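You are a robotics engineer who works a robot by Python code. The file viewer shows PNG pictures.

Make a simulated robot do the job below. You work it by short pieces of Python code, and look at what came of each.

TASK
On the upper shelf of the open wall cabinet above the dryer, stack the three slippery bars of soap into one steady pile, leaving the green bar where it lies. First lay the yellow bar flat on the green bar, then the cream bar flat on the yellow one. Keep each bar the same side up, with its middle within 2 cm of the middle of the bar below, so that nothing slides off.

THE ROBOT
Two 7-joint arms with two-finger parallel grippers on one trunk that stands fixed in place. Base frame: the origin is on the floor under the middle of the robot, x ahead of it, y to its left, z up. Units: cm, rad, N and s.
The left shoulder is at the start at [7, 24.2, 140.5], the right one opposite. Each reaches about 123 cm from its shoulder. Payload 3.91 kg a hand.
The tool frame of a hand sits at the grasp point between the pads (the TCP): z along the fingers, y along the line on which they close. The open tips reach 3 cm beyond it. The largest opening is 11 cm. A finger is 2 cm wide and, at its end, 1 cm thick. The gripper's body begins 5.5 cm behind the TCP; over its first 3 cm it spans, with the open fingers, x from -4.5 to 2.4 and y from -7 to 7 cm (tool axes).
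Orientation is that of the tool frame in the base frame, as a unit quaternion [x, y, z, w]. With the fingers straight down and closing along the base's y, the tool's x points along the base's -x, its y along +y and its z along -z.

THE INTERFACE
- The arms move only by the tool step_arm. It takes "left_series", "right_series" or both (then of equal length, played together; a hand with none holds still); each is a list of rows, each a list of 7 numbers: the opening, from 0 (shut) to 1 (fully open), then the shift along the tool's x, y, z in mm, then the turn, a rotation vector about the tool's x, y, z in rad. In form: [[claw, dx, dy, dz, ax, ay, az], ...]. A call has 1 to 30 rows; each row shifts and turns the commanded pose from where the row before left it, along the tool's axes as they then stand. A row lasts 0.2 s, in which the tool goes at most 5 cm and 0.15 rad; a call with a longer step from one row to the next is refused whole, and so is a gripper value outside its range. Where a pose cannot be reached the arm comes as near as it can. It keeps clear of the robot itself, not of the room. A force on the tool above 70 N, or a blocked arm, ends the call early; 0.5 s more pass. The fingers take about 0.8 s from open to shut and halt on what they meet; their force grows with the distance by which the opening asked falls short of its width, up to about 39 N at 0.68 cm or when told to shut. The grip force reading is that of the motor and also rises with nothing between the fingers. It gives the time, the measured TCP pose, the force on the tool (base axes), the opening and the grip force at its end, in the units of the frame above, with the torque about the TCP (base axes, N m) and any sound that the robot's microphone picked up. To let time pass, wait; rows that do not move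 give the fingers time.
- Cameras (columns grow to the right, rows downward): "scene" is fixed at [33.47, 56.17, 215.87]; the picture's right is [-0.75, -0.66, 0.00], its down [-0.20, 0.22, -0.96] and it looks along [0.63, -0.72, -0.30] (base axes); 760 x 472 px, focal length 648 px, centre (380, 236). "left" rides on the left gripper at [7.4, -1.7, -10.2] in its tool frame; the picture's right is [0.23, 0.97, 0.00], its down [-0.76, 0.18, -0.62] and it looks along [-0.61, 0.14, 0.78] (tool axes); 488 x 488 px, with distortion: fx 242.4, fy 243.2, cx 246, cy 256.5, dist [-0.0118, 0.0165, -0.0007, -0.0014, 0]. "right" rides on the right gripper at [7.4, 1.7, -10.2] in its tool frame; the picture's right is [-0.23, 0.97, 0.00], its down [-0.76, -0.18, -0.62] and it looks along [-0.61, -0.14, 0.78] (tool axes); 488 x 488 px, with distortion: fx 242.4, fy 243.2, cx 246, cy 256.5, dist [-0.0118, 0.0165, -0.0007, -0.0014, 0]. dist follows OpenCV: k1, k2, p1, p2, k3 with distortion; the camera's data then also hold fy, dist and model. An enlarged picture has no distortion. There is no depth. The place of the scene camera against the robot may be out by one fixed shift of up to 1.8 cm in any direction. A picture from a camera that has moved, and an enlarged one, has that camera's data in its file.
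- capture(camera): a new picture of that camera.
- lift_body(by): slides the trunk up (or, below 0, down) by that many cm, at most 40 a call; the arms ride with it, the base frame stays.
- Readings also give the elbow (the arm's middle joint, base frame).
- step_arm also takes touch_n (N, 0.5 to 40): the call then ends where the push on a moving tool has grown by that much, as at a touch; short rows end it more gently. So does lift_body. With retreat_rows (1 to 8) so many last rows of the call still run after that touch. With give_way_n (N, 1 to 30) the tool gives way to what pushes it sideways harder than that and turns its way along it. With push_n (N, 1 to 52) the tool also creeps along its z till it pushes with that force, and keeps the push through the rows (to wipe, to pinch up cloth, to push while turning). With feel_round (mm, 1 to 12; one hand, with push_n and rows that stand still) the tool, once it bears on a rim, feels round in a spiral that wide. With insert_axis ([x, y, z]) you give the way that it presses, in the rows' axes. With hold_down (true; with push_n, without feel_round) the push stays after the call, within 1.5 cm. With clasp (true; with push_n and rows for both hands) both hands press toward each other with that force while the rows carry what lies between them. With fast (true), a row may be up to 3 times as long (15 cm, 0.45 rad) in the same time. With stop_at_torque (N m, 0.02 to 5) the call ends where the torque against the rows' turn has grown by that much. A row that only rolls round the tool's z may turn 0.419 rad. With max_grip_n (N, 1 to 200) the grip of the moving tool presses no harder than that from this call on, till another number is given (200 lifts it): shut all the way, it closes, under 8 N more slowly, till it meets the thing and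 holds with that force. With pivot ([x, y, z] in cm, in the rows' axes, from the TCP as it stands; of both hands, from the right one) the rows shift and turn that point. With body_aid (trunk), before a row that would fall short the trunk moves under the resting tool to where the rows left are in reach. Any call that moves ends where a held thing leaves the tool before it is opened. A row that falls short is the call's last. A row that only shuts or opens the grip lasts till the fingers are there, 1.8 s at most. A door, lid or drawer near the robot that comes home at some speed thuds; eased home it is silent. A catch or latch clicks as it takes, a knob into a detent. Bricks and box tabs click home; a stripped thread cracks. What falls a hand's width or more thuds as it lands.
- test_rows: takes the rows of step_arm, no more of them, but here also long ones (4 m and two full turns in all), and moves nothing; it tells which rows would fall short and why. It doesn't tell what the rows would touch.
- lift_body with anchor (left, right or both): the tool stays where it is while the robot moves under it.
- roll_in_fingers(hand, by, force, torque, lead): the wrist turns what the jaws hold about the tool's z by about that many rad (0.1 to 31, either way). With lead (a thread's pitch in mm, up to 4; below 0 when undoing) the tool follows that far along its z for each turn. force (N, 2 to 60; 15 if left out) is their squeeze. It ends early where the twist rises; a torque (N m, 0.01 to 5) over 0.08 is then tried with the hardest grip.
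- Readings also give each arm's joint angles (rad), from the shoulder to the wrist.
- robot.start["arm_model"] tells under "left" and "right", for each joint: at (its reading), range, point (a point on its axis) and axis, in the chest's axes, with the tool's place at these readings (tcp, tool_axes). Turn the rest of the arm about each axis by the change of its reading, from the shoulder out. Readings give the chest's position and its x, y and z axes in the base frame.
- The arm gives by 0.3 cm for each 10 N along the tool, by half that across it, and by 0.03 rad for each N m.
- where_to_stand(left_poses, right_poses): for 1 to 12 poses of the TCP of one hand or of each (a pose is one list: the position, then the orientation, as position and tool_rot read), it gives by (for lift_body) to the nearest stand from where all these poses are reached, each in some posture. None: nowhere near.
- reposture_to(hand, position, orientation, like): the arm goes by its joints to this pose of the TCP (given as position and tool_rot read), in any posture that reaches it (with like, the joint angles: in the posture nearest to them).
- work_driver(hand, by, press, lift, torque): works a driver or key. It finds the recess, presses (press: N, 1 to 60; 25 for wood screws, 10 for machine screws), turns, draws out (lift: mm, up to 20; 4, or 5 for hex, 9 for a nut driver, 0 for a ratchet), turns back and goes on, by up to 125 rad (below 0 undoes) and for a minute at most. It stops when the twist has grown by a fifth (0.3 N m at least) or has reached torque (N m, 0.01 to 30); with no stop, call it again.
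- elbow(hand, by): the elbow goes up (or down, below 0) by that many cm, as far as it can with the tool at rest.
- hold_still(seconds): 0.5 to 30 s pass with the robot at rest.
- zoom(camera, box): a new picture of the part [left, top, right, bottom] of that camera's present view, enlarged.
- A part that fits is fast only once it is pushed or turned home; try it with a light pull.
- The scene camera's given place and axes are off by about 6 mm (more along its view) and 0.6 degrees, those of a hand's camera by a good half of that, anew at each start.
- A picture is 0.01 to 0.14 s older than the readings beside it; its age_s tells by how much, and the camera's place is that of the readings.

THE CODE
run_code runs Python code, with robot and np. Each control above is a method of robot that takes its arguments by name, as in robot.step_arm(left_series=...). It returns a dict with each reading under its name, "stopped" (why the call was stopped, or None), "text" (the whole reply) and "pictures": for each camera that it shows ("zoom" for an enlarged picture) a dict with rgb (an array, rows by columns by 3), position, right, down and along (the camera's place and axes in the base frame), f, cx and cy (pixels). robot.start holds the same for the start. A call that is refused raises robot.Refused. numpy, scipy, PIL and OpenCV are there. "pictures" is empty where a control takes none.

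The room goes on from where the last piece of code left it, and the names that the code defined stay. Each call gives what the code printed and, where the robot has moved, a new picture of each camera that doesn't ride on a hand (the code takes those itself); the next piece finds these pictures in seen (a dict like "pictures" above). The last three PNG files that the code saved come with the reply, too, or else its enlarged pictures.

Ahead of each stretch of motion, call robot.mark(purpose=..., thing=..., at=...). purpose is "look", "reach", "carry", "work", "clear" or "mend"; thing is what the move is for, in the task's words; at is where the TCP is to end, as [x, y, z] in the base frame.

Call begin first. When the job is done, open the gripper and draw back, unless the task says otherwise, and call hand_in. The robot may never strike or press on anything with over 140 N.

Request:
begin()

```text
The code runs in /workdir/runs/start0.
time_s: 0.0
left_position: [63.05, 26.66, 194.84]
left_tool_rot: [0.0, 1.0, 0.0, 0.0]
left_wrist_force: [-0.2, 0.5, 0.7]
left_torque: [-0.02, 0.0, 0.01]
left_width: 11.02
left_finger_force: 0.1
left_joint angles: [2.93, 0.379, -2.496, 1.134, -0.48, 2.009, -2.744]
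left_elbow: [20.78, 42.26, 189.63]
right_position: [58.33, -26.66, 190.44]
right_tool_rot: [0.0, 1.0, 0.001, 0.0]
right_wrist_force: [-0.3, 0.4, 0.3]
right_torque: [-0.02, 0.0, 0.0]
right_width: 11.0
right_finger_force: 0.1
right_joint angles: [2.894, 0.571, -2.225, 1.36, -0.611, 2.011, -2.503]
right_elbow: [20.77, -50.88, 185.45]
trunk travel left (down, up): [-85.0, 9.0]
chest position: [0.95, -0.01, 140.38]
chest axes: [[1.0, 0.0, -0.0064], [0.0, 1.0, 0.0005], [0.0064, -0.0005, 1.0]]
at 0 s; pictures: scene
```

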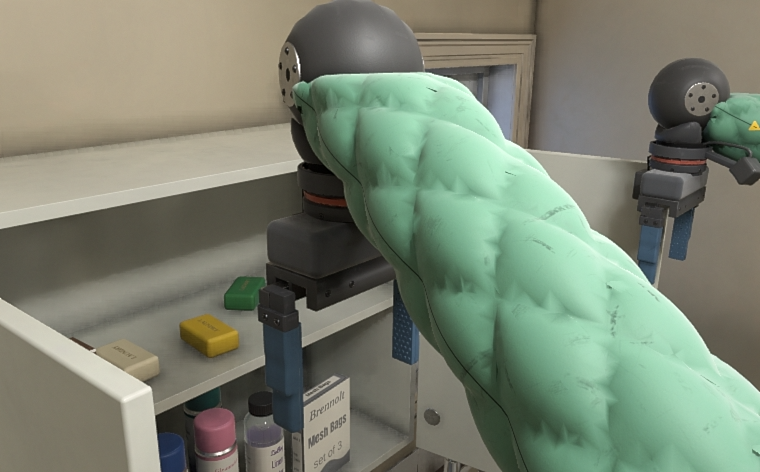

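```python
from PIL import Image
import json
print(robot.start.keys())
print(json.dumps(robot.start['arm_model'], default=lambda o: np.array(o).tolist()))
pics={}
for c in ['scene','left','right']:
    r=robot.capture(camera=c)
    p=r['pictures'][c]; pics[c]=p
    print(c,{k:v for k,v in p.items() if k!='rgb'})
    Image.fromarray(p['rgb']).resize((p['rgb'].shape[1]*2,p['rgb'].shape[0]*2),Image.LANCZOS).save(f'{c}0.png')
```

```text
dict_keys(['stopped', 'text', 'time_s', 'left_position', 'left_tool_rot', 'left_wrist_force', 'left_torque', 'left_width', 'left_finger_force', 'left_joint angles', 'left_elbow', 'right_position', 'right_tool_rot', 'right_wrist_force', 'right_torque', 'right_width', 'right_finger_force', 'right_joint angles', 'right_elbow', 'trunk travel left (down, up)', 'chest position', 'chest axes', 'pictures', 'arm_model'])
{"left": {"at": [2.92988, 0.37839, -2.49547, 1.13429, -0.47962, 2.00905, -2.74383], "range": [[-1.15192, 2.96706], [-0.40143, 2.56563], [-2.56563, 2.56563], [0.03491, 2.51327], [-2.86234, 2.86234], [-2.00713, 2.00713], [-3.00197, 3.00197]], "point": [[6.09, 15.65, 0.1], [6.09, 24.32, 0.1], [9.17, 30.32, 14.86], [19.4, 42.24, 49.5], [31.99, 38.76, 59.41], [60.15, 26.86, 74.17], [60.22, 26.86, 68.67]], "axis": [[0.0, -1.0, 0.0005], [-0.979, 0.0001, 0.2038], [-0.1894, -0.3699, -0.9096], [0.5294, 0.7417, -0.4118], [-0.8295, 0.3507, -0.4347], [0.3875, 0.9219, 0.0043], [-0.0122, 0.0005, 0.9999]], "slides": [false, false, false, false, false, false, false], "tcp": [60.38, 26.85, 55.17], "tool_axes": [[-0.9999, 0.0001, -0.0122], [0.0001, 1.0, -0.0005], [0.0122, -0.0005, -0.9999]]}, "right": {"at": [2.8941, 0.57072, -2.22582, 1.35909, -0.60999, 2.01149, -2.50245], "range": [[-1.15192, 2.96706], [-0.40143, 2.56563], [-2.56563, 2.56563], [0.03491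, 2.51327], [-2.86234, 2.86234], [-2.00713, 2.00713], [-3.00197, 3.00197]], "point": [[6.09, -15.52, 0.12], [6.09, -24.18, 0.12], [9.35, -32.94, 13.39], [19.54, -50.9, 45.33], [31.23, -44.77, 55.05], [55.69, -26.46, 69.85], [55.77, -26.47, 64.36]], "axis": [[0.0, -1.0, 0.0005], [0.9711, -0.0001, -0.2388], [0.2009, -0.5399, 0.8174], [-0.6916, 0.5128, 0.5087], [0.7205, 0.5392, 0.436], [-0.5959, 0.803, -0.0083], [0.0134, -0.0004, -0.9999]], "slides": [false, false, false, false, false, false, false], "tcp": [55.95, -26.47, 50.86], "tool_axes": [[-0.9999, 0.0007, -0.0134], [0.0007, 1.0, -0.0004], [0.0134, -0.0004, -0.9999]]}}
scene {'position': array([ 33.47,  56.17, 215.87]), 'right': array([-0.7508, -0.6606,  0.    ]), 'down': array([-0.1952,  0.2218, -0.9554]), 'along': array([ 0.6311, -0.7172, -0.2954]), 'f': 648.4, 'cx': 380.0, 'cy': 236.0, 'age_s': 0.038}
left {'position': array([ 55.68,  24.9 , 204.9 ]), 'right': array([-2.271e-01,  9.739e-01,  4.000e-04]), 'down': array([0.7621, 0.1774, 0.6226]), 'along': array([ 0.6064,  0.1417, -0.7825]), 'f': 242.4, 'cx': 246.0, 'cy': 256.5, 'fy': 243.2, 'dist': array([-0.0118,  0.0165, -0.0007, -0.0014,  0.    ]), 'model': 'radial', 'age_s': 0.027}
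right {'position': array([ 50.99, -24.89, 200.57]), 'right': array([2.277e-01, 9.737e-01, 5.000e-04]), 'down': array([ 0.7609, -0.1783,  0.6238]), 'along': array([ 0.6075, -0.1417, -0.7816]), 'f': 242.4, 'cx': 246.0, 'cy': 256.5, 'fy': 243.2, 'dist': array([-0.0118,  0.0165, -0.0007, -0.0014,  0.    ]), 'model': 'radial', 'age_s': 0.027}
at 0 s; pictures: scene0.png, left0.png, right0.png
```

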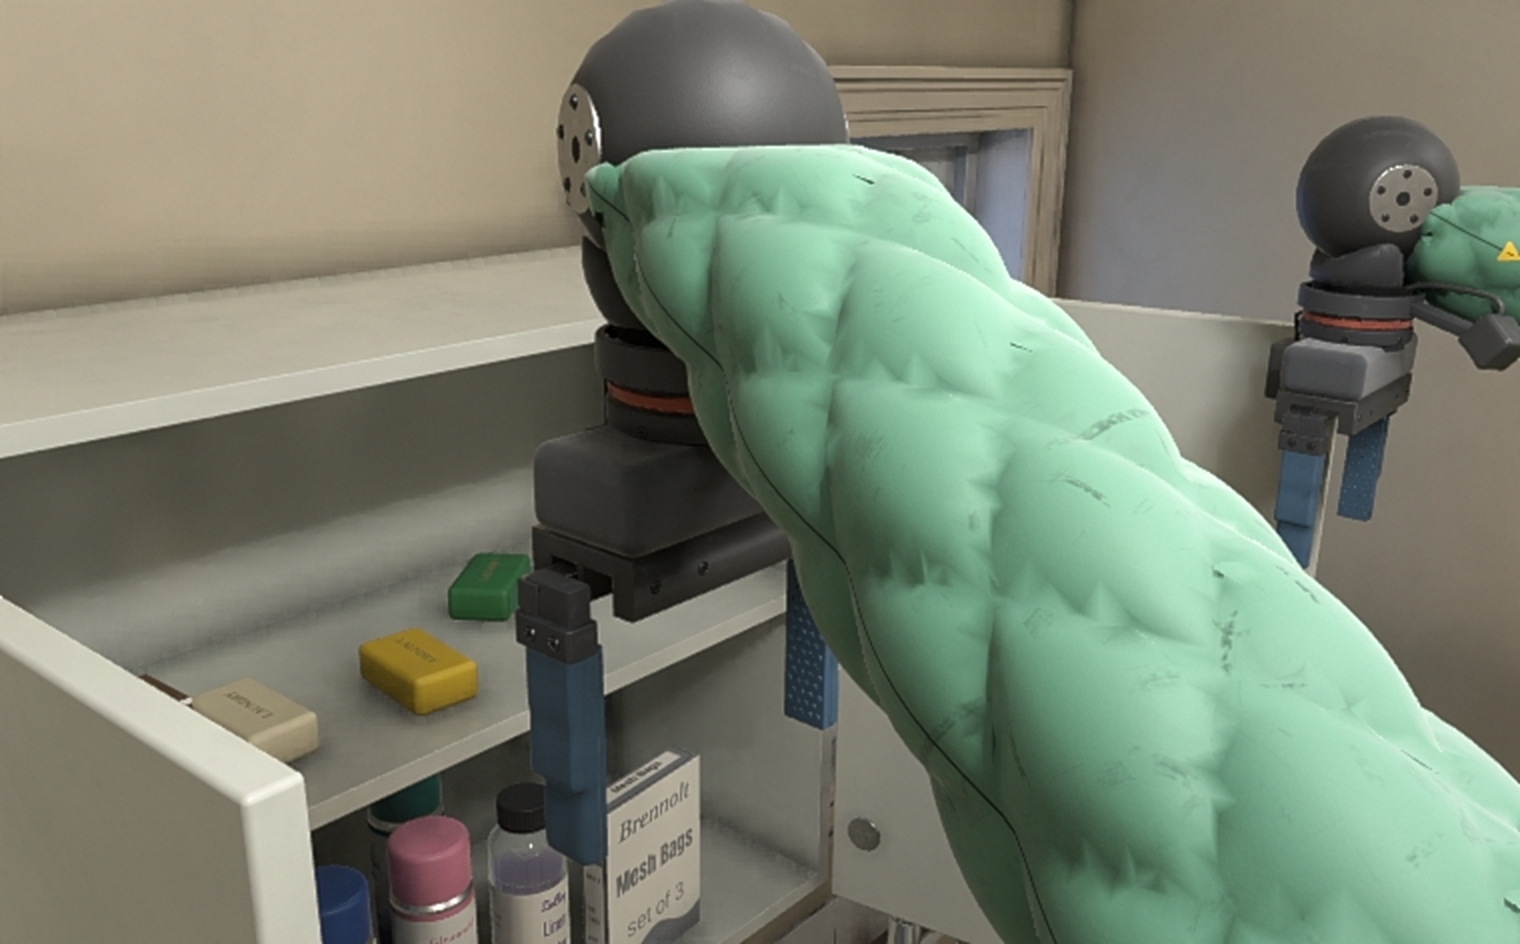

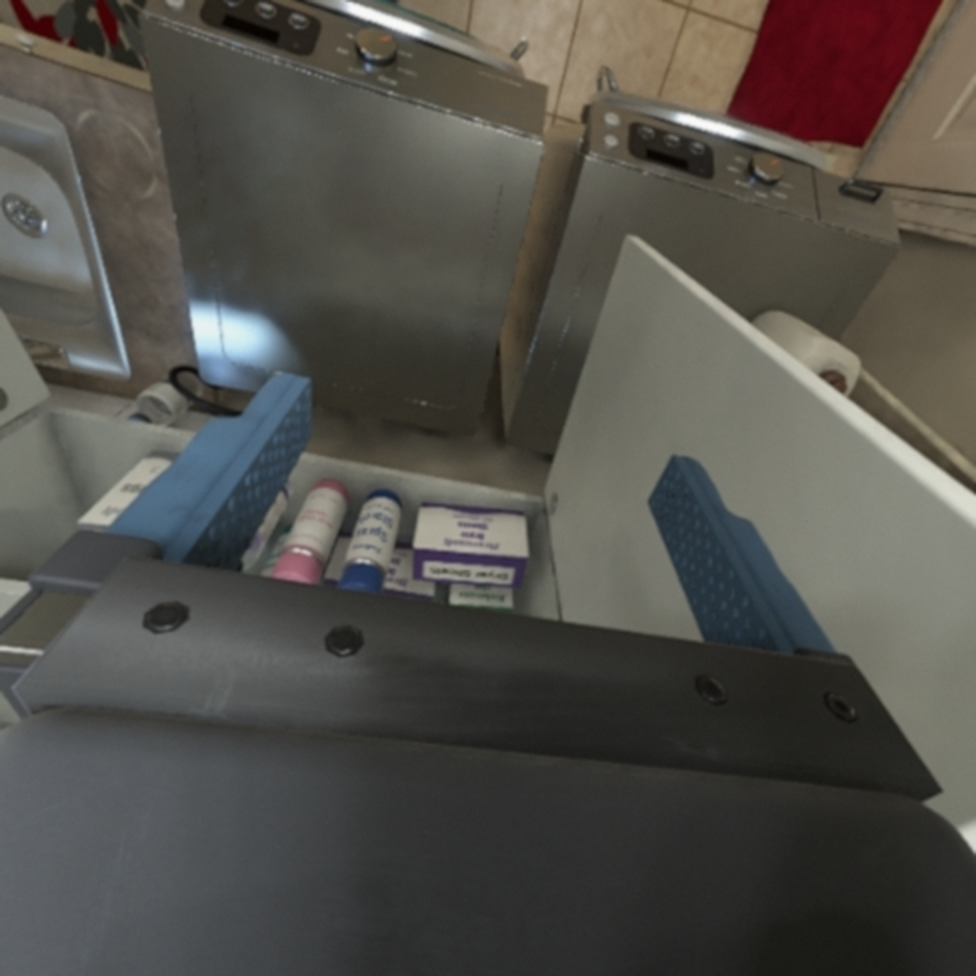

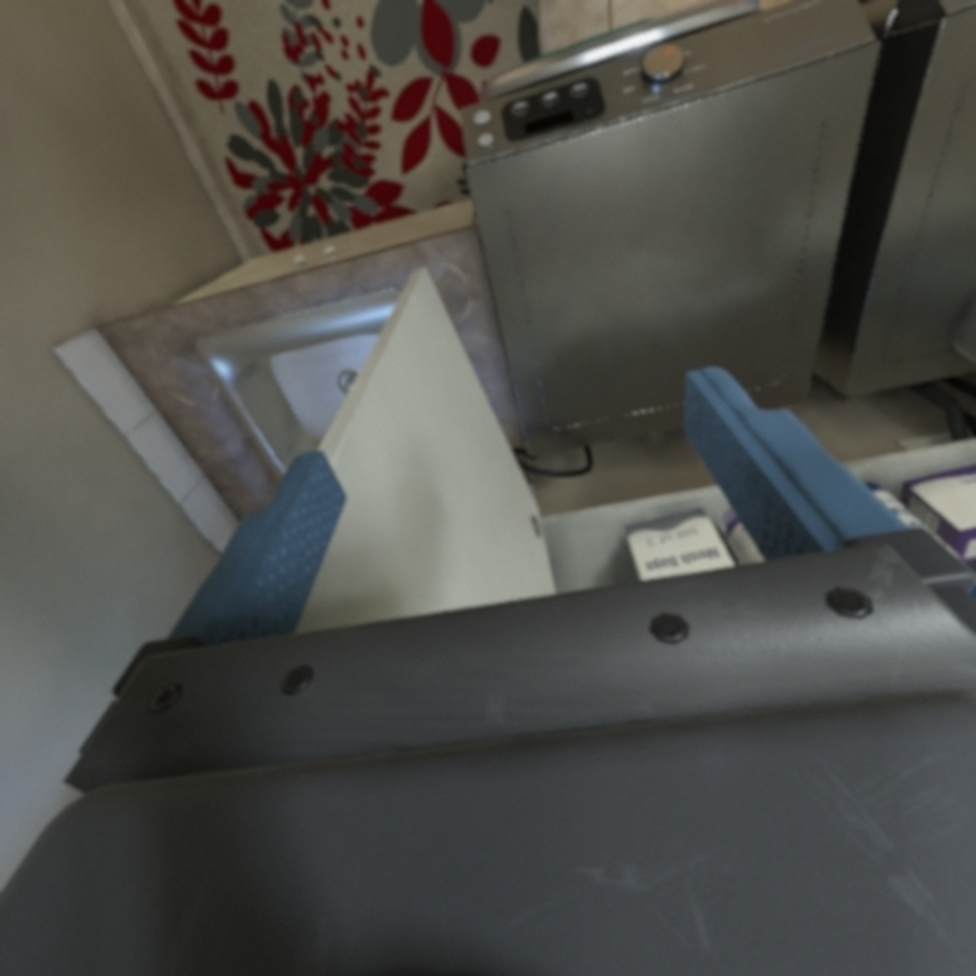

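```python
def zoom(cam,box,name):
    r=robot.zoom(camera=cam,box=box); p=r['pictures']['zoom']
    Image.fromarray(p['rgb']).save(name); print(name,p['rgb'].shape,{k:v for k,v in p.items() if k!='rgb'})
    return p
z1=zoom('scene',[50,300,190,400],'z1.png')
z2=zoom('scene',[160,260,290,370],'z2.png')
z3=zoom('scene',[0,100,460,472],'z3.png')
```

```text
z1.png (472, 760, 3) {'position': array([ 33.47,  56.17, 215.87]), 'right': array([-0.7508, -0.6606,  0.    ]), 'down': array([-0.1952,  0.2218, -0.9554]), 'along': array([ 0.6311, -0.7172, -0.2954]), 'f': 3060.5, 'cx': 1607.2, 'cy': -302.1, 'age_s': 0.038}
z2.png (472, 760, 3) {'position': array([ 33.47,  56.17, 215.87]), 'right': array([-0.7508, -0.6606,  0.    ]), 'down': array([-0.1952,  0.2218, -0.9554]), 'along': array([ 0.6311, -0.7172, -0.2954]), 'f': 2782.2, 'cx': 1045.1, 'cy': -103.0, 'age_s': 0.038}
z3.png (472, 760, 3) {'position': array([ 33.47,  56.17, 215.87]), 'right': array([-0.7508, -0.6606,  0.    ]), 'down': array([-0.1952,  0.2218, -0.9554]), 'along': array([ 0.6311, -0.7172, -0.2954]), 'f': 822.7, 'cx': 482.2, 'cy': 172.6, 'age_s': 0.038}
at 0 s; pictures: z1.png, z2.png, z3.png
```

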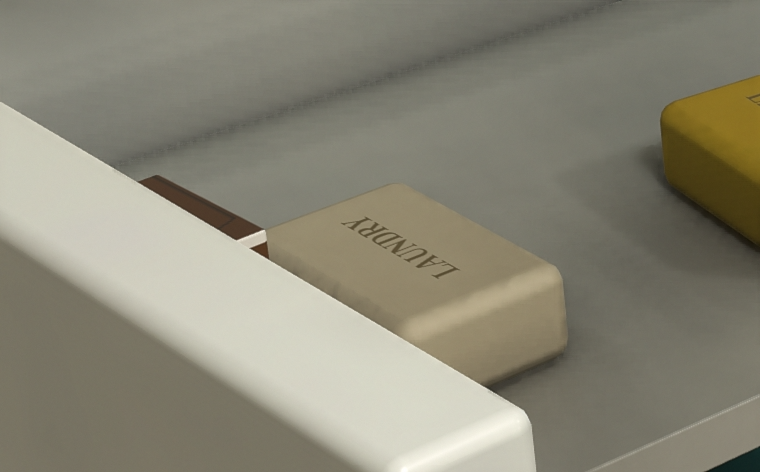

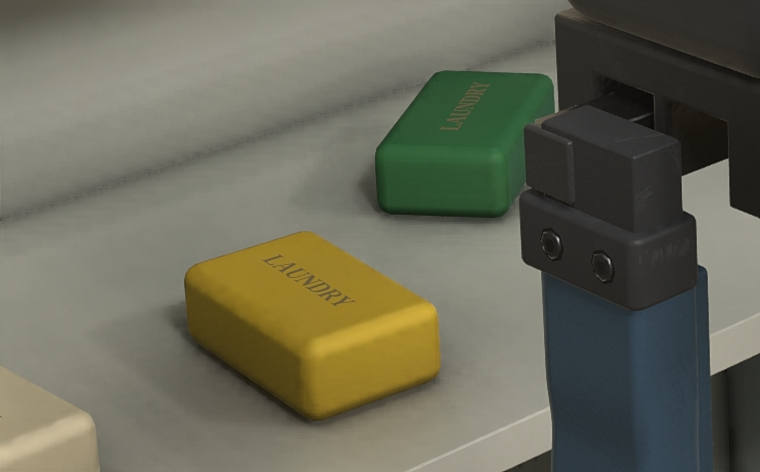

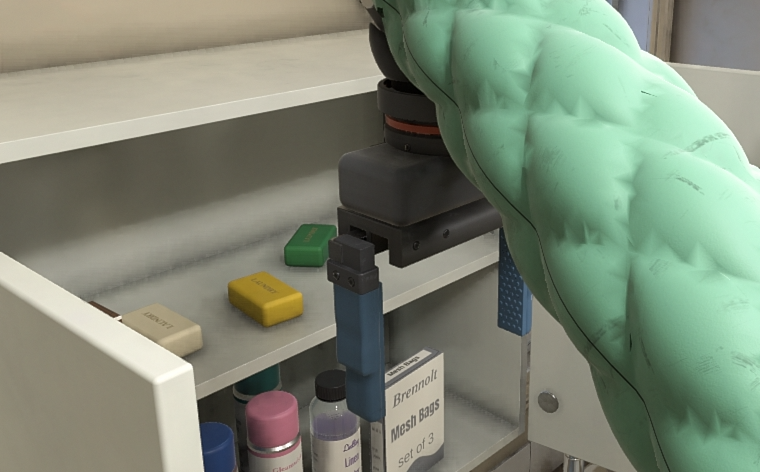

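```python
import cv2
from scipy.spatial.transform import Rotation as Rot
def ray(p,u,v):
    if 'dist' in p and p.get('dist') is not None:
        K=np.array([[p['f'],0,p['cx']],[0,p.get('fy',p['f']),p['cy']],[0,0,1]])
        x,y=cv2.undistortPoints(np.array([[[u,v]]],float),K,np.array(p['dist']))[0,0]
    else:
        x=(u-p['cx'])/p['f']; y=(v-p['cy'])/p.get('fy',p['f'])
    d=x*np.array(p['right'])+y*np.array(p['down'])+np.array(p['along'])
    return np.array(p['position'],float),d/np.linalg.norm(d)
def proj(p,X):
    X=np.atleast_2d(np.array(X,float))-p['position']
    c=np.stack([X@p['right'],X@p['down'],X@p['along']],1)
    K=np.array([[p['f'],0,p['cx']],[0,p.get('fy',p['f']),p['cy']],[0,0,1]])
    d=np.array(p['dist']) if p.get('dist') is not None else np.zeros(5)
    return cv2.projectPoints(c,np.zeros(3),np.zeros(3),K,d)[0][:,0]
def tri(*obs):
    A=np.zeros((3,3));b=np.zeros(3);rs=[]
    for p,u,v in obs:
        o,d=ray(p,u,v);M=np.eye(3)-np.outer(d,d);A+=M;b+=M@o;rs.append((o,M))
    X=np.linalg.solve(A,b)
    return X.round(2),[round(float(np.linalg.norm(M@(X-o))),2) for o,M in rs]
def hit(p,u,v,ax,val):
    o,d=ray(p,u,v);return (o+d*(val-o[ax])/d[ax]).round(2)
zl=zoom('left',[0,170,160,330],'zl.png')
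zr=zoom('right',[240,190,400,350],'zr.png')
zs=zoom('scene',[270,350,470,472],'zs.png')
```

```text
zl.png (488, 488, 3) {'position': array([ 55.68,  24.9 , 204.9 ]), 'right': array([-2.271e-01,  9.739e-01,  4.000e-04]), 'down': array([0.7621, 0.1774, 0.6226]), 'along': array([ 0.6064,  0.1417, -0.7825]), 'f': 741.3, 'cx': 748.0, 'cy': 263.6, 'age_s': 0.027}
zr.png (488, 488, 3) {'position': array([ 50.99, -24.89, 200.57]), 'right': array([2.277e-01, 9.737e-01, 5.000e-04]), 'down': array([ 0.7609, -0.1783,  0.6238]), 'along': array([ 0.6075, -0.1417, -0.7816]), 'f': 735.9, 'cx': 18.2, 'cy': 202.5, 'age_s': 0.027}
zs.png (472, 760, 3) {'position': array([ 33.47,  56.17, 215.87]), 'right': array([-0.7508, -0.6606,  0.    ]), 'down': array([-0.1952,  0.2218, -0.9554]), 'along': array([ 0.6311, -0.7172, -0.2954]), 'f': 2463.9, 'cx': 418.0, 'cy': -424.8, 'age_s': 0.038}
at 0 s; pictures: zl.png, zr.png, zs.png
```

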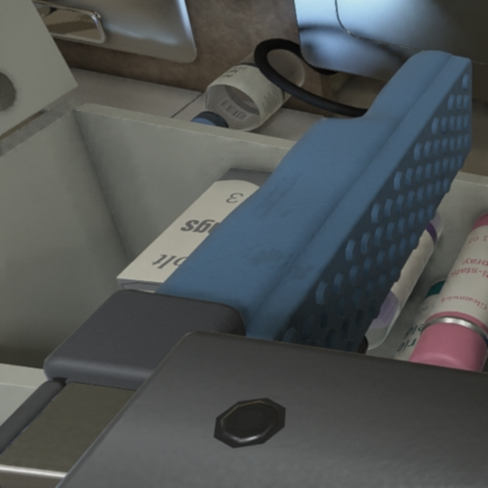

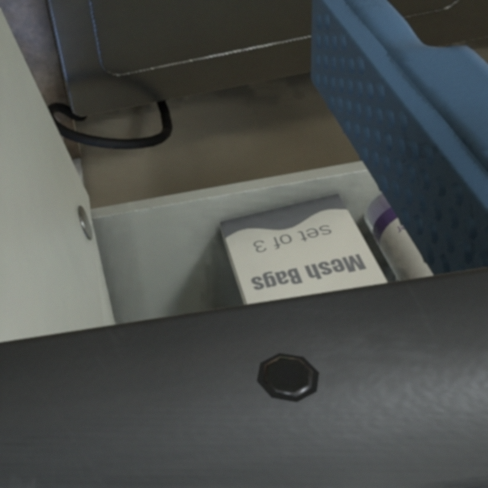

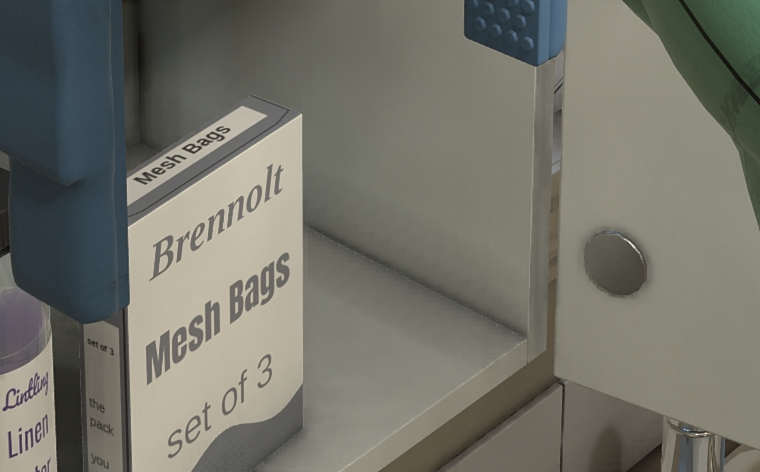

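```python
S=pics['scene'];L=pics['left'];R=pics['right']
print('hinge',tri((zs,616,263),(zr,86,222),(zl,0,92)))
print('inner corner',tri((zs,527,339),(zl,72,110)))
print('3',tri((zs,265,371),(zr,260,247),(zl,235,198)))
print('box BR',tri((zs,302,428),(zr,221,223),(zl,230,168)))
print('box TR',tri((zs,302,114),(zl,117,279)))
```

```text
hinge (array([ 95.52, -28.79, 148.39]), [0.11, 0.22, 0.28])
inner corner (array([102.53, -30.99, 139.8 ]), [0.05, 0.05])
3 (array([103.61, -12.84, 147.  ]), [0.05, 0.11, 0.15])
box BR (array([103.92, -15.64, 142.25]), [0.12, 0.12, 0.21])
box TR (array([104.27, -16.  , 158.82]), [0.17, 0.17])
at 0 s; pictures: none, as the robot has not moved
```

```python
zb=142.2
print('corner',hit(zs,527,339,2,zb),hit(zl,72,110,2,zb))
print('front edge',hit(zs,342,470,2,zb),hit(zr,95,217,2,zb),hit(zr,362,168,2,zb),hit(zl,290,148,2,zb),hit(L,540/2,499/2,2,zb),hit(L,420/2,480/2,2,zb))
for xf in [100,101]:
    print('xf',xf)
    print(' shelf top edge',hit(z2,400,467,0,xf),hit(z2,548,408,0,xf),hit(z2,758,317,0,xf),hit(z1,560,470,0,xf),hit(z1,758,395,0,xf))
    print(' shelf bottom edge',hit(z2,548,448,0,xf),hit(z2,758,352,0,xf))
    print(' roof lower',hit(z3,0,163,0,xf),hit(z3,375,91,0,xf),' roof upper',hit(z3,0,143,0,xf),hit(z3,375,75,0,xf))
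```

```text
corner [100.39 -28.22 142.2 ] [100.76 -28.95 142.2 ]
front edge [100.37 -14.51 142.2 ] [100.03 -28.2  142.2 ] [ 99.83  -1.74 142.2 ] [100.42  -9.85 142.2 ] [ 99.7   43.16 142.2 ] [100.41  23.77 142.2 ]
xf 100
 shelf top edge [100.    11.08 173.17] [100.     5.23 172.92] [100.    -4.13 172.8 ] [100.    21.65 173.32] [100.    15.72 172.94]
 shelf bottom edge [100.     5.33 171.5 ] [100.    -4.08 171.46]
 roof lower [100.    35.56 198.25] [100.    -1.9  198.03]  roof upper [100.    35.31 199.76] [100.    -1.99 199.77]
xf 101
 shelf top edge [101.    10.4  172.53] [101.     4.47 172.27] [101.    -5.04 172.15] [101.    21.13 172.68] [101.    15.11 172.29]
 shelf bottom edge [101.     4.57 170.83] [101.    -4.98 170.8 ]
 roof lower [101.    35.25 197.99] [101.    -2.77 197.76]  roof upper [101.    35.   199.52] [101.    -2.86 199.52]
at 0 s; pictures: none, as the robot has not moved
```

```python
for xf in [100,101,102,103]:
    print(xf,hit(zl,5,365,0,xf),hit(zl,5,383,0,xf),hit(z2,758,352,0,xf),hit(z2,758,317,0,xf))
zs_=172.0
print('back',hit(z2,0,220,2,zs_),hit(z2,550,43,2,zs_),hit(z1,130,165,2,zs_))
print('Y bottom',[hit(z2,*q,2,zs_) for q in [(187,338),(313,425),(443,376)]])
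for h in [3,3.3]:
  print('Y top',[hit(z2,*q,2,zs_+h) for q in [(181,267),(304,228),(443,305),(311,349)]])
  print('G top',[hit(z2,*q,2,zs_+h) for q in [(373,149),(437,69),(555,73),(506,154)]])
  print('C top',[hit(z1,*q,2,zs_+h) for q in [(262,228),(398,180),(566,268),(412,328)]])
print('G bottom',[hit(z2,*q,2,zs_) for q in [(376,213),(505,219)]])
print('brown',hit(z1,157,175,2,zs_+1.5),hit(z1,265,232,2,zs_+1.5))
# doors
print('left door top far-end',hit(S,140,393,2,199.7),hit(S,0,305,2,199.7), 'bottom',hit(L,630/2,237/2,2,140.5),hit(L,547/2,490/2,2,140.5))
print('right door',hit(R,422/2,268/2,2,140.5),hit(S,1057/2,298/2,2,199.7),hit(S,1295/2,323/2,2,199.7))
```

```text
100 [100.   -13.37 171.94] [100.   -12.43 173.28] [100.    -4.08 171.46] [100.    -4.13 172.8 ]
101 [101.   -14.23 171.2 ] [101.   -13.27 172.57] [101.    -4.98 170.8 ] [101.    -5.04 172.15]
102 [102.   -15.1  170.45] [102.   -14.11 171.85] [102.    -5.89 170.13] [102.    -5.95 171.51]
103 [103.   -15.96 169.71] [103.   -14.96 171.14] [103.    -6.79 169.46] [103.    -6.85 170.86]
back [129.61   8.31 172.  ] [129.26 -18.48 172.  ] [129.29  19.93 172.  ]
Y bottom [array([115.13,   9.21, 172.  ]), array([106.32,  10.04, 172.  ]), array([105.97,   5.03, 172.  ])]
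Y top [array([114.57,   9.49, 175.  ]), array([114.18,   4.73, 175.  ]), array([105.26,   5.33, 175.  ]), array([105.8,  10.2, 175. ])]
G top [array([118.52,  -1.35, 175.  ]), array([123.77,  -8.29, 175.  ]), array([119.73, -11.23, 175.  ]), array([114.28,  -4.41, 175.  ])]
C top [array([115.7 ,  21.73, 175.  ]), array([115.69,  17.56, 175.  ]), array([106.87,  17.22, 175.  ]), array([106.9 ,  21.82, 175.  ])]
Y top [array([113.98,   9.83, 175.3 ]), array([113.59,   5.11, 175.3 ]), array([104.73,   5.71, 175.3 ]), array([105.27,  10.54, 175.3 ])]
G top [array([117.89,  -0.93, 175.3 ]), array([123.1 ,  -7.82, 175.3 ]), array([119.09, -10.73, 175.3 ]), array([113.68,  -3.97, 175.3 ])]
C top [array([115.1 ,  21.98, 175.3 ]), array([115.08,  17.84, 175.3 ]), array([106.33,  17.5 , 175.3 ]), array([106.36,  22.08, 175.3 ])]
G bottom [array([119.22,  -1.74, 172.  ]), array([114.98,  -4.7 , 172.  ])]
brown [124.67  20.93 173.5 ] [118.4   20.52 173.5 ]
left door top far-end [ 59.92  43.31 199.7 ] [ 76.24  43.69 199.7 ] bottom [ 61.82  42.99 140.5 ] [ 98.88  44.24 140.5 ]
right door [ 61.47 -35.42 140.5 ] [ 80.41 -30.7  199.7 ] [ 63.42 -32.27 199.7 ]
at 0 s; pictures: none, as the robot has not moved
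```

```python
AM=robot.start['arm_model']
def fk(hand,q,cpos,cax):
    m=AM[hand];Rm=np.eye(3);t=np.zeros(3);pts=[];axs=[]
    for i in range(7):
        p=np.array(m['point'][i]);a=np.array(m['axis'][i]);a=a/np.linalg.norm(a)
        pts.append(Rm@p+t);axs.append(Rm@a)
        Ri=Rot.from_rotvec(a*(q[i]-m['at'][i])).as_matrix()
        t=Rm@(p-Ri@p)+t;Rm=Rm@Ri
    C=np.array(cax).T;c=np.array(cpos)
    tcp=Rm@np.array(m['tcp'])+t;T=Rm@np.array(m['tool_axes']).T
    return C@tcp+c,C@T,np.array(pts)@C.T+c,np.array(axs)@C.T
st=robot.start
print(fk('right',st['right_joint angles'],st['chest position'],st['chest axes'])[:3])
def ori(yaw,pitch,roll=0):
    y,t=np.radians([yaw,pitch])
    z=np.array([np.cos(t)*np.cos(y),np.cos(t)*np.sin(y),-np.sin(t)])
    x=np.array([np.sin(t)*np.cos(y),np.sin(t)*np.sin(y),np.cos(t)])
    return Rot.from_matrix(np.stack([x,np.cross(z,x),z],1))
for hand in ['right','left']:
  for pitch in [20,25,30]:
    for yaw in ([10,0,-10,-20,-30] if hand=='right' else [-15,-30,-50]):
        d=np.array([np.cos(np.radians(yaw)),np.sin(np.radians(yaw)),0])
        P=np.array([119.5,-6.6,181.2])-1.3*d
        r=robot.where_to_stand(**{hand+'_poses':[list(P)+list(ori(yaw,pitch).as_quat())]})
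        print(hand,pitch,yaw,r['text'][:150].replace('\n',' '))
za=zoom('scene',[600,120,760,300],'za.png')
zb_=zoom('right',[100,100,300,330],'zb.png')
```

```text
(array([ 57.2184612 , -26.4855505 , 190.85272322]), array([[-9.99979851e-01, -4.86203079e-04,  7.81599107e-03],
       [-4.81706595e-04,  1.00000019e+00, -5.19536515e-04],
       [-7.81546155e-03, -5.32684193e-04, -9.99979790e-01]]), array([[  7.040768  , -15.53006   , 140.453264  ],
       [  7.04076757, -24.19006   , 140.448934  ],
       [ 10.38641833, -32.96051955, 153.69097507],
       [ 20.78069399, -50.94428579, 185.55242545],
       [ 32.52754215, -44.80480894, 195.19808851],
       [ 57.06451355, -26.47328324, 209.84426906],
       [ 57.11385926, -26.48393551, 204.35379605]]))
right 20 10 by: None
right 20 0 by: None
right 20 -10 by: None
right 20 -20 by: None
right 20 -30 by: None
right 25 10 by: None
right 25 0 by: None
right 25 -10 by: None
right 25 -20 by: None
right 25 -30 by: None
right 30 10 by: None
right 30 0 by: None
right 30 -10 by: None
right 30 -20 by: None
right 30 -30 by: None
left 20 -15 by: None
left 20 -30 by: None
left 20 -50 by: None
left 25 -15 by: None
left 25 -30 by: None
left 25 -50 by: None
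left 30 -15 by: None
left 30 -30 by: None
left 30 -50 by: None
za.png (472, 760, 3) {'position': array([ 33.47,  56.17, 215.87]), 'right': array([-0.7508, -0.6606,  0.    ]), 'down': array([-0.1952,  0.2218, -0.9554]), 'along': array([ 0.6311, -0.7172, -0.2954]), 'f': 1700.3, 'cx': -236.4, 'cy': 304.2, 'age_s': 0.038}
zb.png (488, 488, 3) {'position': array([ 50.99, -24.89, 200.57]), 'right': array([2.277e-01, 9.737e-01, 5.000e-04]), 'down': array([ 0.7609, -0.1783,  0.6238]), 'along': array([ 0.6075, -0.1417, -0.7816]), 'f': 515.3, 'cx': 341.3, 'cy': 331.8, 'age_s': 0.027}
at 0 s; pictures: scene, za.png, zb.png
```

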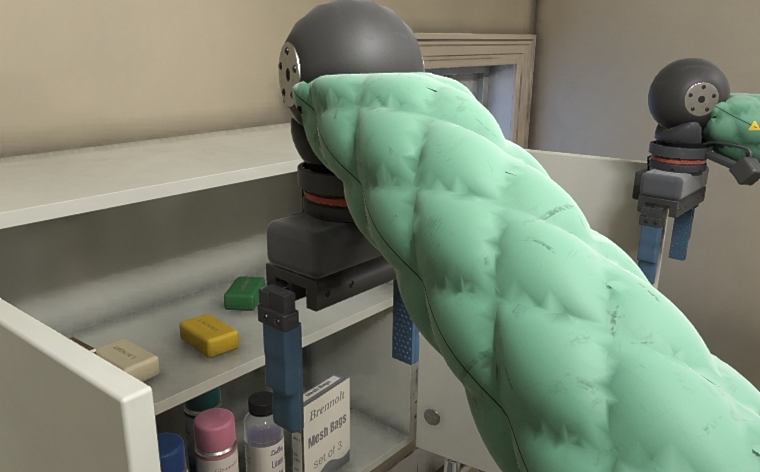

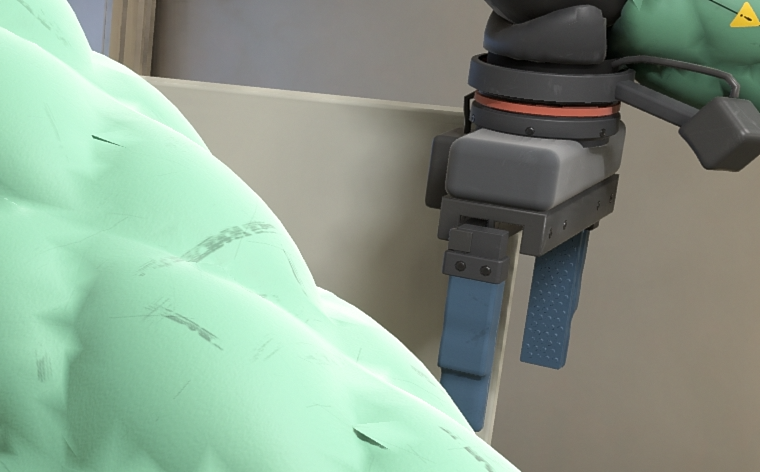

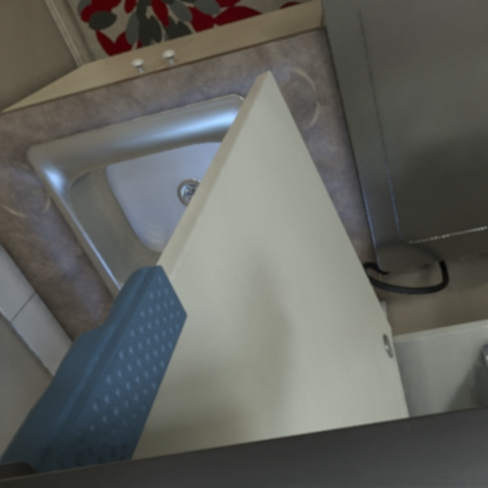

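```python
import time
def ok(hand,P,yaw,pitch):
    r=robot.where_to_stand(**{hand+'_poses':[[float(v) for v in list(P)+list(ori(yaw,pitch).as_quat())]]})
    return r['by']
t0=time.time()
for hand,yaws in [('right',[9,-10]),('left',[-15])]:
  for yaw in yaws:
    for pitch in [0,10,15,20,25,30]:
        lo,hi=100,126;by=None
        for k in range(6):
            m=(lo+hi)/2;b=ok(hand,[m,-6.6,180.5],yaw,pitch)
            if b is None: hi=m
            else: lo=m;by=b
        print(hand,yaw,pitch,'max x',round(lo,1),by,round(time.time()-t0))
print('door edge',tri((za,500,330),(zb_,205,195)),tri((za,500,330),(zb_,168,272)),hit(zb_,268,72,2,140.5))
```

```text
right 9 0 max x 115.0 0.0 1
right 9 10 max x 113.0 0.0 2
right 9 15 max x 111.8 0.0 3
right 9 20 max x 110.6 0.0 4
right 9 25 max x 108.9 0.0 5
right 9 30 max x 107.3 0.0 6
right -10 0 max x 113.8 0.0 7
right -10 10 max x 111.8 0.0 8
right -10 15 max x 110.6 0.0 9
right -10 20 max x 109.3 0.0 10
right -10 25 max x 107.7 0.0 11
right -10 30 max x 106.5 0.0 12
left -15 0 max x 111.8 0.0 13
left -15 10 max x 110.2 0.0 14
left -15 15 max x 108.9 0.0 15
left -15 20 max x 107.3 0.0 16
left -15 25 max x 106.1 0.0 17
left -15 30 max x 104.5 0.0 18
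door edge (array([ 57.26, -28.95, 189.08]), [2.0, 2.0]) (array([ 58.78, -31.4 , 188.29]), [1.28, 1.28]) [ 61.48 -35.32 140.5 ]
at 0 s; pictures: scene
```

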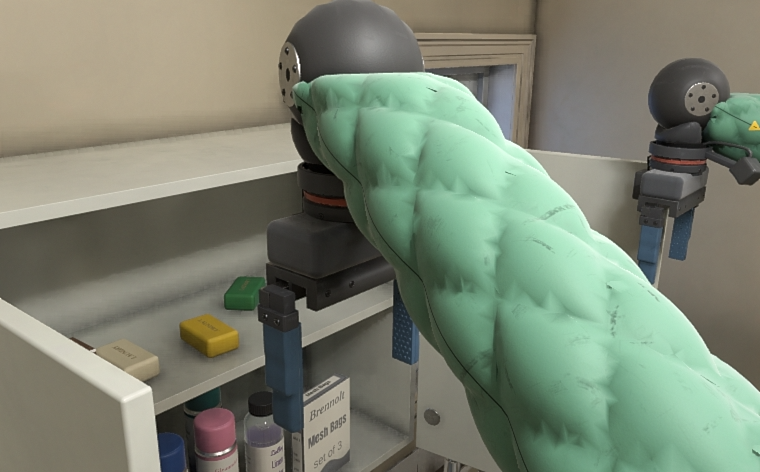

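```python
q0=np.array(st['right_joint angles'])
for q4 in [0.035,0.1,0.2,0.3,0.4,0.5,0.6,0.7,0.8]:
    q=q0.copy();q[3]=q4
    _,_,pts,_=fk('right',q,st['chest position'],st['chest axes']);print(q4,round(np.linalg.norm(pts[5]-pts[1]),2),end='; ')
print()
def rows_from(P0,R0,poses,claws):
    rows=[];P=np.array(P0,float);Rr=R0
    if np.isscalar(claws): claws=[claws]*len(poses)
    for (Pn,Rn),c in zip(poses,claws):
        d=Rr.inv().apply(np.array(Pn,float)-P)*10; a=(Rr.inv()*Rn).as_rotvec()
        rows.append([float(c)]+[float(v) for v in d]+[float(v) for v in a]);P=np.array(Pn,float);Rr=Rn
    return rows
P0=np.array(st['right_position']);R0=Rot.from_quat(st['right_tool_rot'])
def O(yaw,pitch,roll): return ori(yaw,pitch)*Rot.from_rotvec([0,0,np.radians(roll)])
print((O(0,90,-180).inv()*R0).magnitude())
for tgt,yaw,pitch in [([118.2,-6.8,181],9,22),([115,-6.8,181],9,22),([118.2,-6.8,172],9,22),([118.2,-6.8,172],9,28)]:
    poses=[([68,-16,188],O(0,65,-120)),([82,-4,185],O(0,42,-60)),([96,7,181],O(0,pitch,0)),(tgt,O(yaw,pitch,0))]
    r=robot.test_rows(right_series=rows_from(P0,R0,poses,1));print(tgt,pitch,r['text'])
print(r.keys())
```

```text
0.035 104.11; 0.1 104.24; 0.2 104.22; 0.3 103.94; 0.4 103.41; 0.5 102.61; 0.6 101.56; 0.7 100.25; 0.8 98.7; 
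0.0019999993333337336
[118.2, -6.8, 181] 22 right hand would fall short: row 4 (row 4: the arm is stretched; short by 2.9 cm and 0.017 rad; the last pose is in reach with the trunk moved by 5.0 cm; with body_aid the robot looks for a place from which the rows are in reach)
[115, -6.8, 181] 22 every row is in reach
[118.2, -6.8, 172] 22 every row is in reach
[118.2, -6.8, 172] 28 every row is in reach
dict_keys(['stopped', 'text', 'every row is in reach', 'pictures'])
at 0 s; pictures: scene
```

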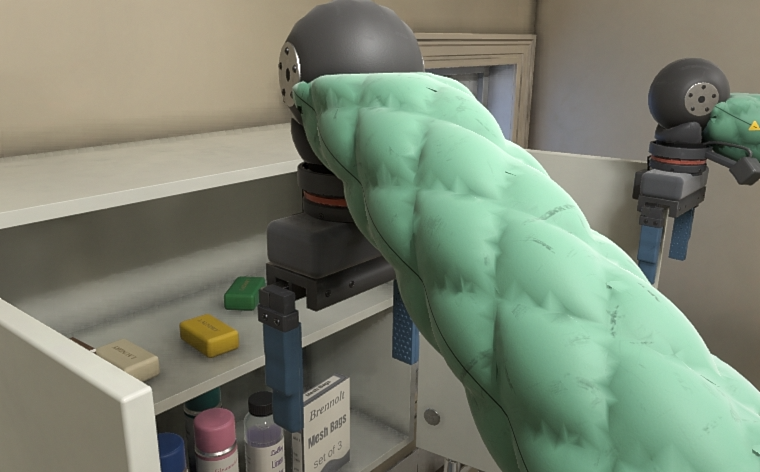

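```python
robot.mark(purpose='reach',thing='yellow bar of soap',at=[96,8,180])
r=robot.lift_body(by=9,anchor='both');print(r['text']);last=r
P0=np.array(r['right_position']);R0=Rot.from_quat(r['right_tool_rot'])
for yaw in [9,-5,-20,-35,-52]:
  for pitch in [20,25,30]:
    lo,hi=108,126
    for k in range(6):
        m=(lo+hi)/2
        poses=[([68,-16,188],O(0,65,-120)),([82,-4,185],O(0,42,-60)),([96,7,181],O(0,pitch,0)),([m,-6.6,181.5],O(yaw,pitch,0))]
        t=robot.test_rows(right_series=rows_from(P0,R0,poses,1))
        if 'every row' in t['text']: lo=m
        else: hi=m
    print(yaw,pitch,round(lo,1))
```

```text
time_s: 1.9
left_position: [62.93, 26.61, 194.69]
left_tool_rot: [0.0, 1.0, 0.001, -0.001]
left_wrist_force: [0.2, 0.1, 0.3]
left_torque: [-0.03, 0.03, 0.01]
left_width: 11.02
left_finger_force: 0.0
left_joint angles: [2.965, 0.461, -2.522, 1.389, -0.497, 1.84, -2.677]
left_elbow: [18.36, 46.13, 197.7]
right_position: [58.37, -26.8, 190.36]
right_tool_rot: [0.001, 1.0, 0.001, -0.001]
right_wrist_force: [-0.1, 1.0, 0.1]
right_torque: [0.03, 0.01, 0.03]
right_width: 11.0
right_finger_force: 0.1
right_joint angles: [2.896, 0.661, -2.255, 1.581, -0.637, 1.871, -2.438]
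right_elbow: [19.98, -55.18, 192.01]
trunk travel left (down, up): [-94.0, 0.0]
chest position: [0.86, -0.05, 149.41]
chest axes: [[1.0, 0.0, -0.0062], [0.0, 1.0, 0.0005], [0.0062, -0.0005, 1.0]]
9 20 120.4
9 25 119.2
9 30 117.8
-5 20 119.8
-5 25 118.7
-5 30 117.3
-20 20 117.8
-20 25 116.7
-20 30 115.3
-35 20 114.5
-35 25 113.3
-35 30 112.2
-52 20 109.7
-52 25 108.8
-52 30 108
at 2 s; pictures: scene
```

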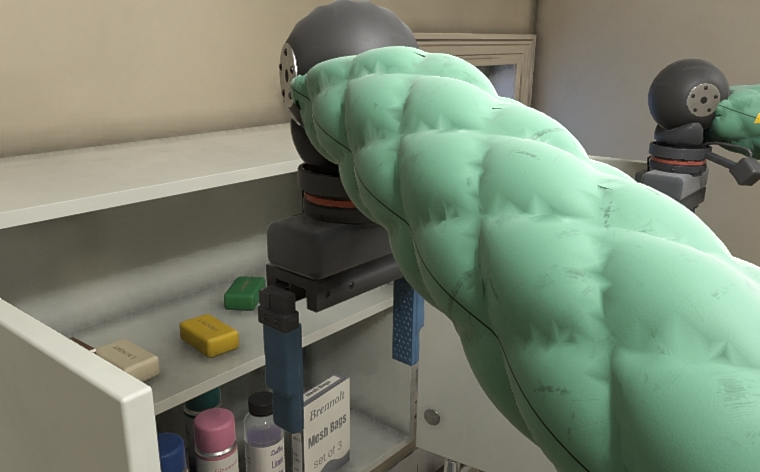

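```python
def state(r):
    return np.array(r['right_position']),Rot.from_quat(r['right_tool_rot'])
def segdist(a,b,pts):
    t=np.clip(((pts-a)@(b-a))/((b-a)@(b-a)),0,1);return np.linalg.norm(a+t[:,None]*(b-a)-pts,axis=1).min()
door=np.array([[61+39*s,-35+6.5*s,z] for s in np.linspace(0,1,20) for z in np.linspace(140,200,31)])
lefth=np.array([[63,y,z] for y in [19.6,26,33] for z in np.linspace(191.5,215,12)])
def sim(r,poses,every=3):
    q=np.array(r['right_joint angles'],float);cp,ca=r['chest position'],r['chest axes']
    off=np.array(r['right_position'])-fk('right',q,cp,ca)[0]
    rg=np.array(AM['right']['range'])
    for k,(P,Rr) in enumerate(poses):
        for it in range(30):
            t,T,pts,axs=fk('right',q,cp,ca)
            e=np.r_[(P-off-t)/100,Rot.from_matrix(Rr.as_matrix()@T.T).as_rotvec()*0.3]
            J=np.vstack([np.cross(axs,t-pts).T/100,axs.T*0.3])
            q=np.clip(q+J.T@np.linalg.solve(J@J.T+1e-4*np.eye(6),e),rg[:,0],rg[:,1])
        hp=P+Rr.apply([[x,y,z] for x in(-4.5,2.4) for y in (-7,7) for z in (-5.5,-10)]+[[0,6.5,3],[0,-6.5,3],[9.5,2,-11]])
        if k%every==0 or k==len(poses)-1:
            print(k,P.round(1),'q',q.round(2),'el',pts[3].round(0),'wr',pts[5].round(0),'door arm %.1f hand %.1f left %.1f'%(min(segdist(pts[3],pts[5],door),segdist(pts[1],pts[3],door)),np.linalg.norm(hp[:,None]-door[None],axis=2).min(),min(segdist(pts[3],pts[5],lefth),np.linalg.norm(hp[:,None]-lefth[None],axis=2).min())),'err %.2f'%(np.linalg.norm(e[:3])*100))
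def ease(n,a=0.25):
    # trapezoid profile
    t=(np.arange(n)+0.5)/n;v=np.minimum(1,np.minimum(t,1-t)/a);return np.cumsum(v)/v.sum()
def bez(cps,s):
    c=[np.array(p,float) for p in cps]
    while len(c)>1: c=[(1-s)*a+s*b for a,b in zip(c[:-1],c[1:])]
    return c[0]
P0,R0=state(last)
PITCH=24
poses=[]
for s in ease(30,0.2):
    sr=np.clip(s,0,1)**1.1
    poses.append((bez([P0,[62,-14,190],[80,5,184],[97,8.5,180]],s),O(-3*sr,90+(PITCH-90)*sr,-180*(1-sr))))
rows=rows_from(P0,R0,poses,list(np.linspace(1,0.75,30)))
A=np.array(rows);print(np.linalg.norm(A[:,1:4],axis=1).max(),np.linalg.norm(A[:,4:],axis=1).max())
sim(last,poses,2)
print(robot.test_rows(right_series=rows)['text'])
```

```text
25.272577451383402 0.15221875396957038
0 [ 58.4 -26.7 190.4] q [ 2.9   0.66 -2.26  1.58 -0.63  1.87 -2.43] el [ 20. -55. 192.] wr [ 57. -26. 210.] door arm 12.5 hand 1.0 left 39.3 err 0.00
2 [ 58.8 -25.6 190.3] q [ 2.9   0.64 -2.27  1.58 -0.63  1.84 -2.37] el [ 20. -54. 193.] wr [ 57. -25. 210.] door arm 13.0 hand 1.8 left 38.5 err 0.00
4 [ 59.6 -23.3 190.1] q [ 2.92  0.6  -2.29  1.59 -0.63  1.77 -2.23] el [ 20. -53. 194.] wr [ 57. -23. 210.] door arm 14.2 hand 3.6 left 35.9 err 0.00
6 [ 61.3 -20.  189.7] q [ 2.94  0.54 -2.33  1.6  -0.63  1.65 -2.01] el [ 19. -50. 196.] wr [ 57. -20. 209.] door arm 16.1 hand 6.6 left 32.3 err 0.00
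8 [ 63.5 -16.4 189.2] q [ 2.95  0.46 -2.38  1.6  -0.63  1.52 -1.76] el [ 19. -46. 198.] wr [ 58. -16. 208.] door arm 18.1 hand 10.2 left 29.0 err 0.00
10 [ 66.2 -12.7 188.4] q [ 2.96  0.38 -2.42  1.59 -0.62  1.39 -1.51] el [ 19. -42. 199.] wr [ 59. -12. 207.] door arm 20.2 hand 14.3 left 23.7 err 0.00
12 [ 69.3  -9.1 187.5] q [ 2.96  0.29 -2.48  1.58 -0.61  1.25 -1.24] el [ 19. -37. 201.] wr [ 60.  -9. 205.] door arm 22.4 hand 18.8 left 19.1 err 0.00
14 [ 72.7  -5.7 186.5] q [ 2.96  0.19 -2.53  1.56 -0.6   1.11 -0.97] el [ 20. -32. 202.] wr [ 62.  -5. 203.] door arm 24.8 hand 22.7 left 16.3 err 0.00
16 [ 76.3  -2.4 185.5] q [ 2.93  0.11 -2.57  1.53 -0.62  0.98 -0.67] el [ 21. -28. 202.] wr [ 64.  -2. 201.] door arm 26.8 hand 23.8 left 16.2 err 0.00
18 [ 80.2   0.6 184.4] q [ 2.88  0.06 -2.57  1.5  -0.7   0.89 -0.31] el [ 24. -25. 201.] wr [ 66.   1. 199.] door arm 28.0 hand 25.2 left 15.4 err 0.01
20 [ 84.3   3.3 183.3] q [ 2.82  0.01 -2.57  1.45 -0.82  0.8   0.07] el [ 27. -23. 200.] wr [ 69.   4. 196.] door arm 28.8 hand 26.6 left 15.6 err 0.01
22 [ 88.5   5.6 182.1] q [ 2.76 -0.03 -2.57  1.4  -0.97  0.73  0.47] el [ 30. -20. 198.] wr [ 72.   6. 194.] door arm 29.1 hand 28.3 left 15.9 err 0.01
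24 [ 92.6   7.3 181.1] q [ 2.69 -0.07 -2.57  1.34 -1.14  0.68  0.88] el [ 33. -19. 197.] wr [ 75.   8. 191.] door arm 28.8 hand 29.7 left 16.0 err 0.00
26 [ 95.4   8.1 180.4] q [ 2.64 -0.08 -2.57  1.3  -1.27  0.66  1.17] el [ 35. -18. 195.] wr [ 77.   9. 189.] door arm 28.4 hand 30.1 left 16.5 err 0.00
28 [ 96.8   8.5 180. ] q [ 2.62 -0.09 -2.57  1.27 -1.33  0.65  1.31] el [ 37. -17. 194.] wr [ 78.  10. 188.] door arm 28.1 hand 30.4 left 16.8 err 0.00
29 [ 97.    8.5 180. ] q [ 2.61 -0.09 -2.57  1.27 -1.34  0.65  1.33] el [ 37. -17. 194.] wr [ 78.  10. 188.] door arm 28.1 hand 30.4 left 16.9 err 0.00
every row is in reach
at 2 s; pictures: scene
```

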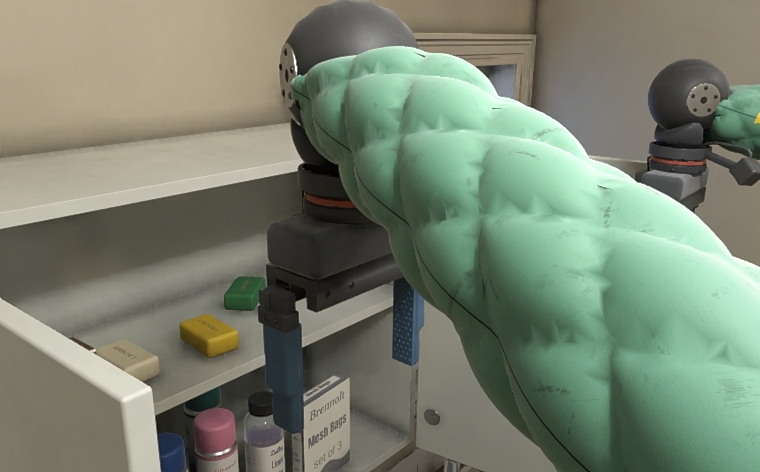

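```python
poses=[]
for s in ease(30,0.17):
    sr=np.clip(s,0,1)**1.1
    poses.append((bez([P0,[62,-14,190],[82,5,184],[98.5,8.2,179.5]],s),O(-4*sr,90+(PITCH-90)*sr,-180*(1-sr))))
rows=rows_from(P0,R0,poses,list(np.linspace(1,0.75,30)))
A=np.array(rows);print(np.linalg.norm(A[:,1:4],axis=1).max(),np.linalg.norm(A[:,4:],axis=1).max())
robot.mark(purpose='reach',thing='yellow bar of soap',at=[98.5,8.2,179.5])
last=robot.step_arm(right_series=rows);print(last['text'])
def cap(cam,name,scale=2):
    p=robot.capture(camera=cam)['pictures'][cam]
    Image.fromarray(p['rgb']).resize((p['rgb'].shape[1]*scale,p['rgb'].shape[0]*scale),Image.LANCZOS).save(name);return p
R1=cap('right','r1.png')
```

```text
25.04706782985846 0.14750346729893132
time_s: 9.2
left_position: [62.81, 26.89, 194.69]
left_tool_rot: [0.0, 1.0, 0.0, -0.001]
left_wrist_force: [-0.4, -0.1, 0.7]
left_torque: [0.02, 0.02, -0.03]
left_width: 11.02
left_finger_force: 0.1
left_joint angles: [2.974, 0.461, -2.52, 1.398, -0.496, 1.838, -2.672]
left_elbow: [18.26, 46.38, 197.86]
right_position: [98.36, 8.49, 179.9]
right_tool_rot: [0.837, -0.027, 0.546, 0.021]
right_wrist_force: [0.4, -0.2, 0.1]
right_torque: [0.03, 0.0, -0.04]
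right_width: 8.4
right_finger_force: 0.1
right_joint angles: [2.416, 0.101, -2.176, 1.251, -1.744, 0.942, 1.342]
right_elbow: [44.23, -26.48, 188.56]
right joints allow a turn about the tool's z of: [1.745, -4.189]
trunk travel left (down, up): [-94.0, 0.0]
chest position: [1.16, 0.33, 149.49]
chest axes: [[1.0, 0.0, -0.0082], [0.0, 1.0, -0.0024], [0.0082, 0.0024, 1.0]]
at 9 s; pictures: scene, r1.png
```

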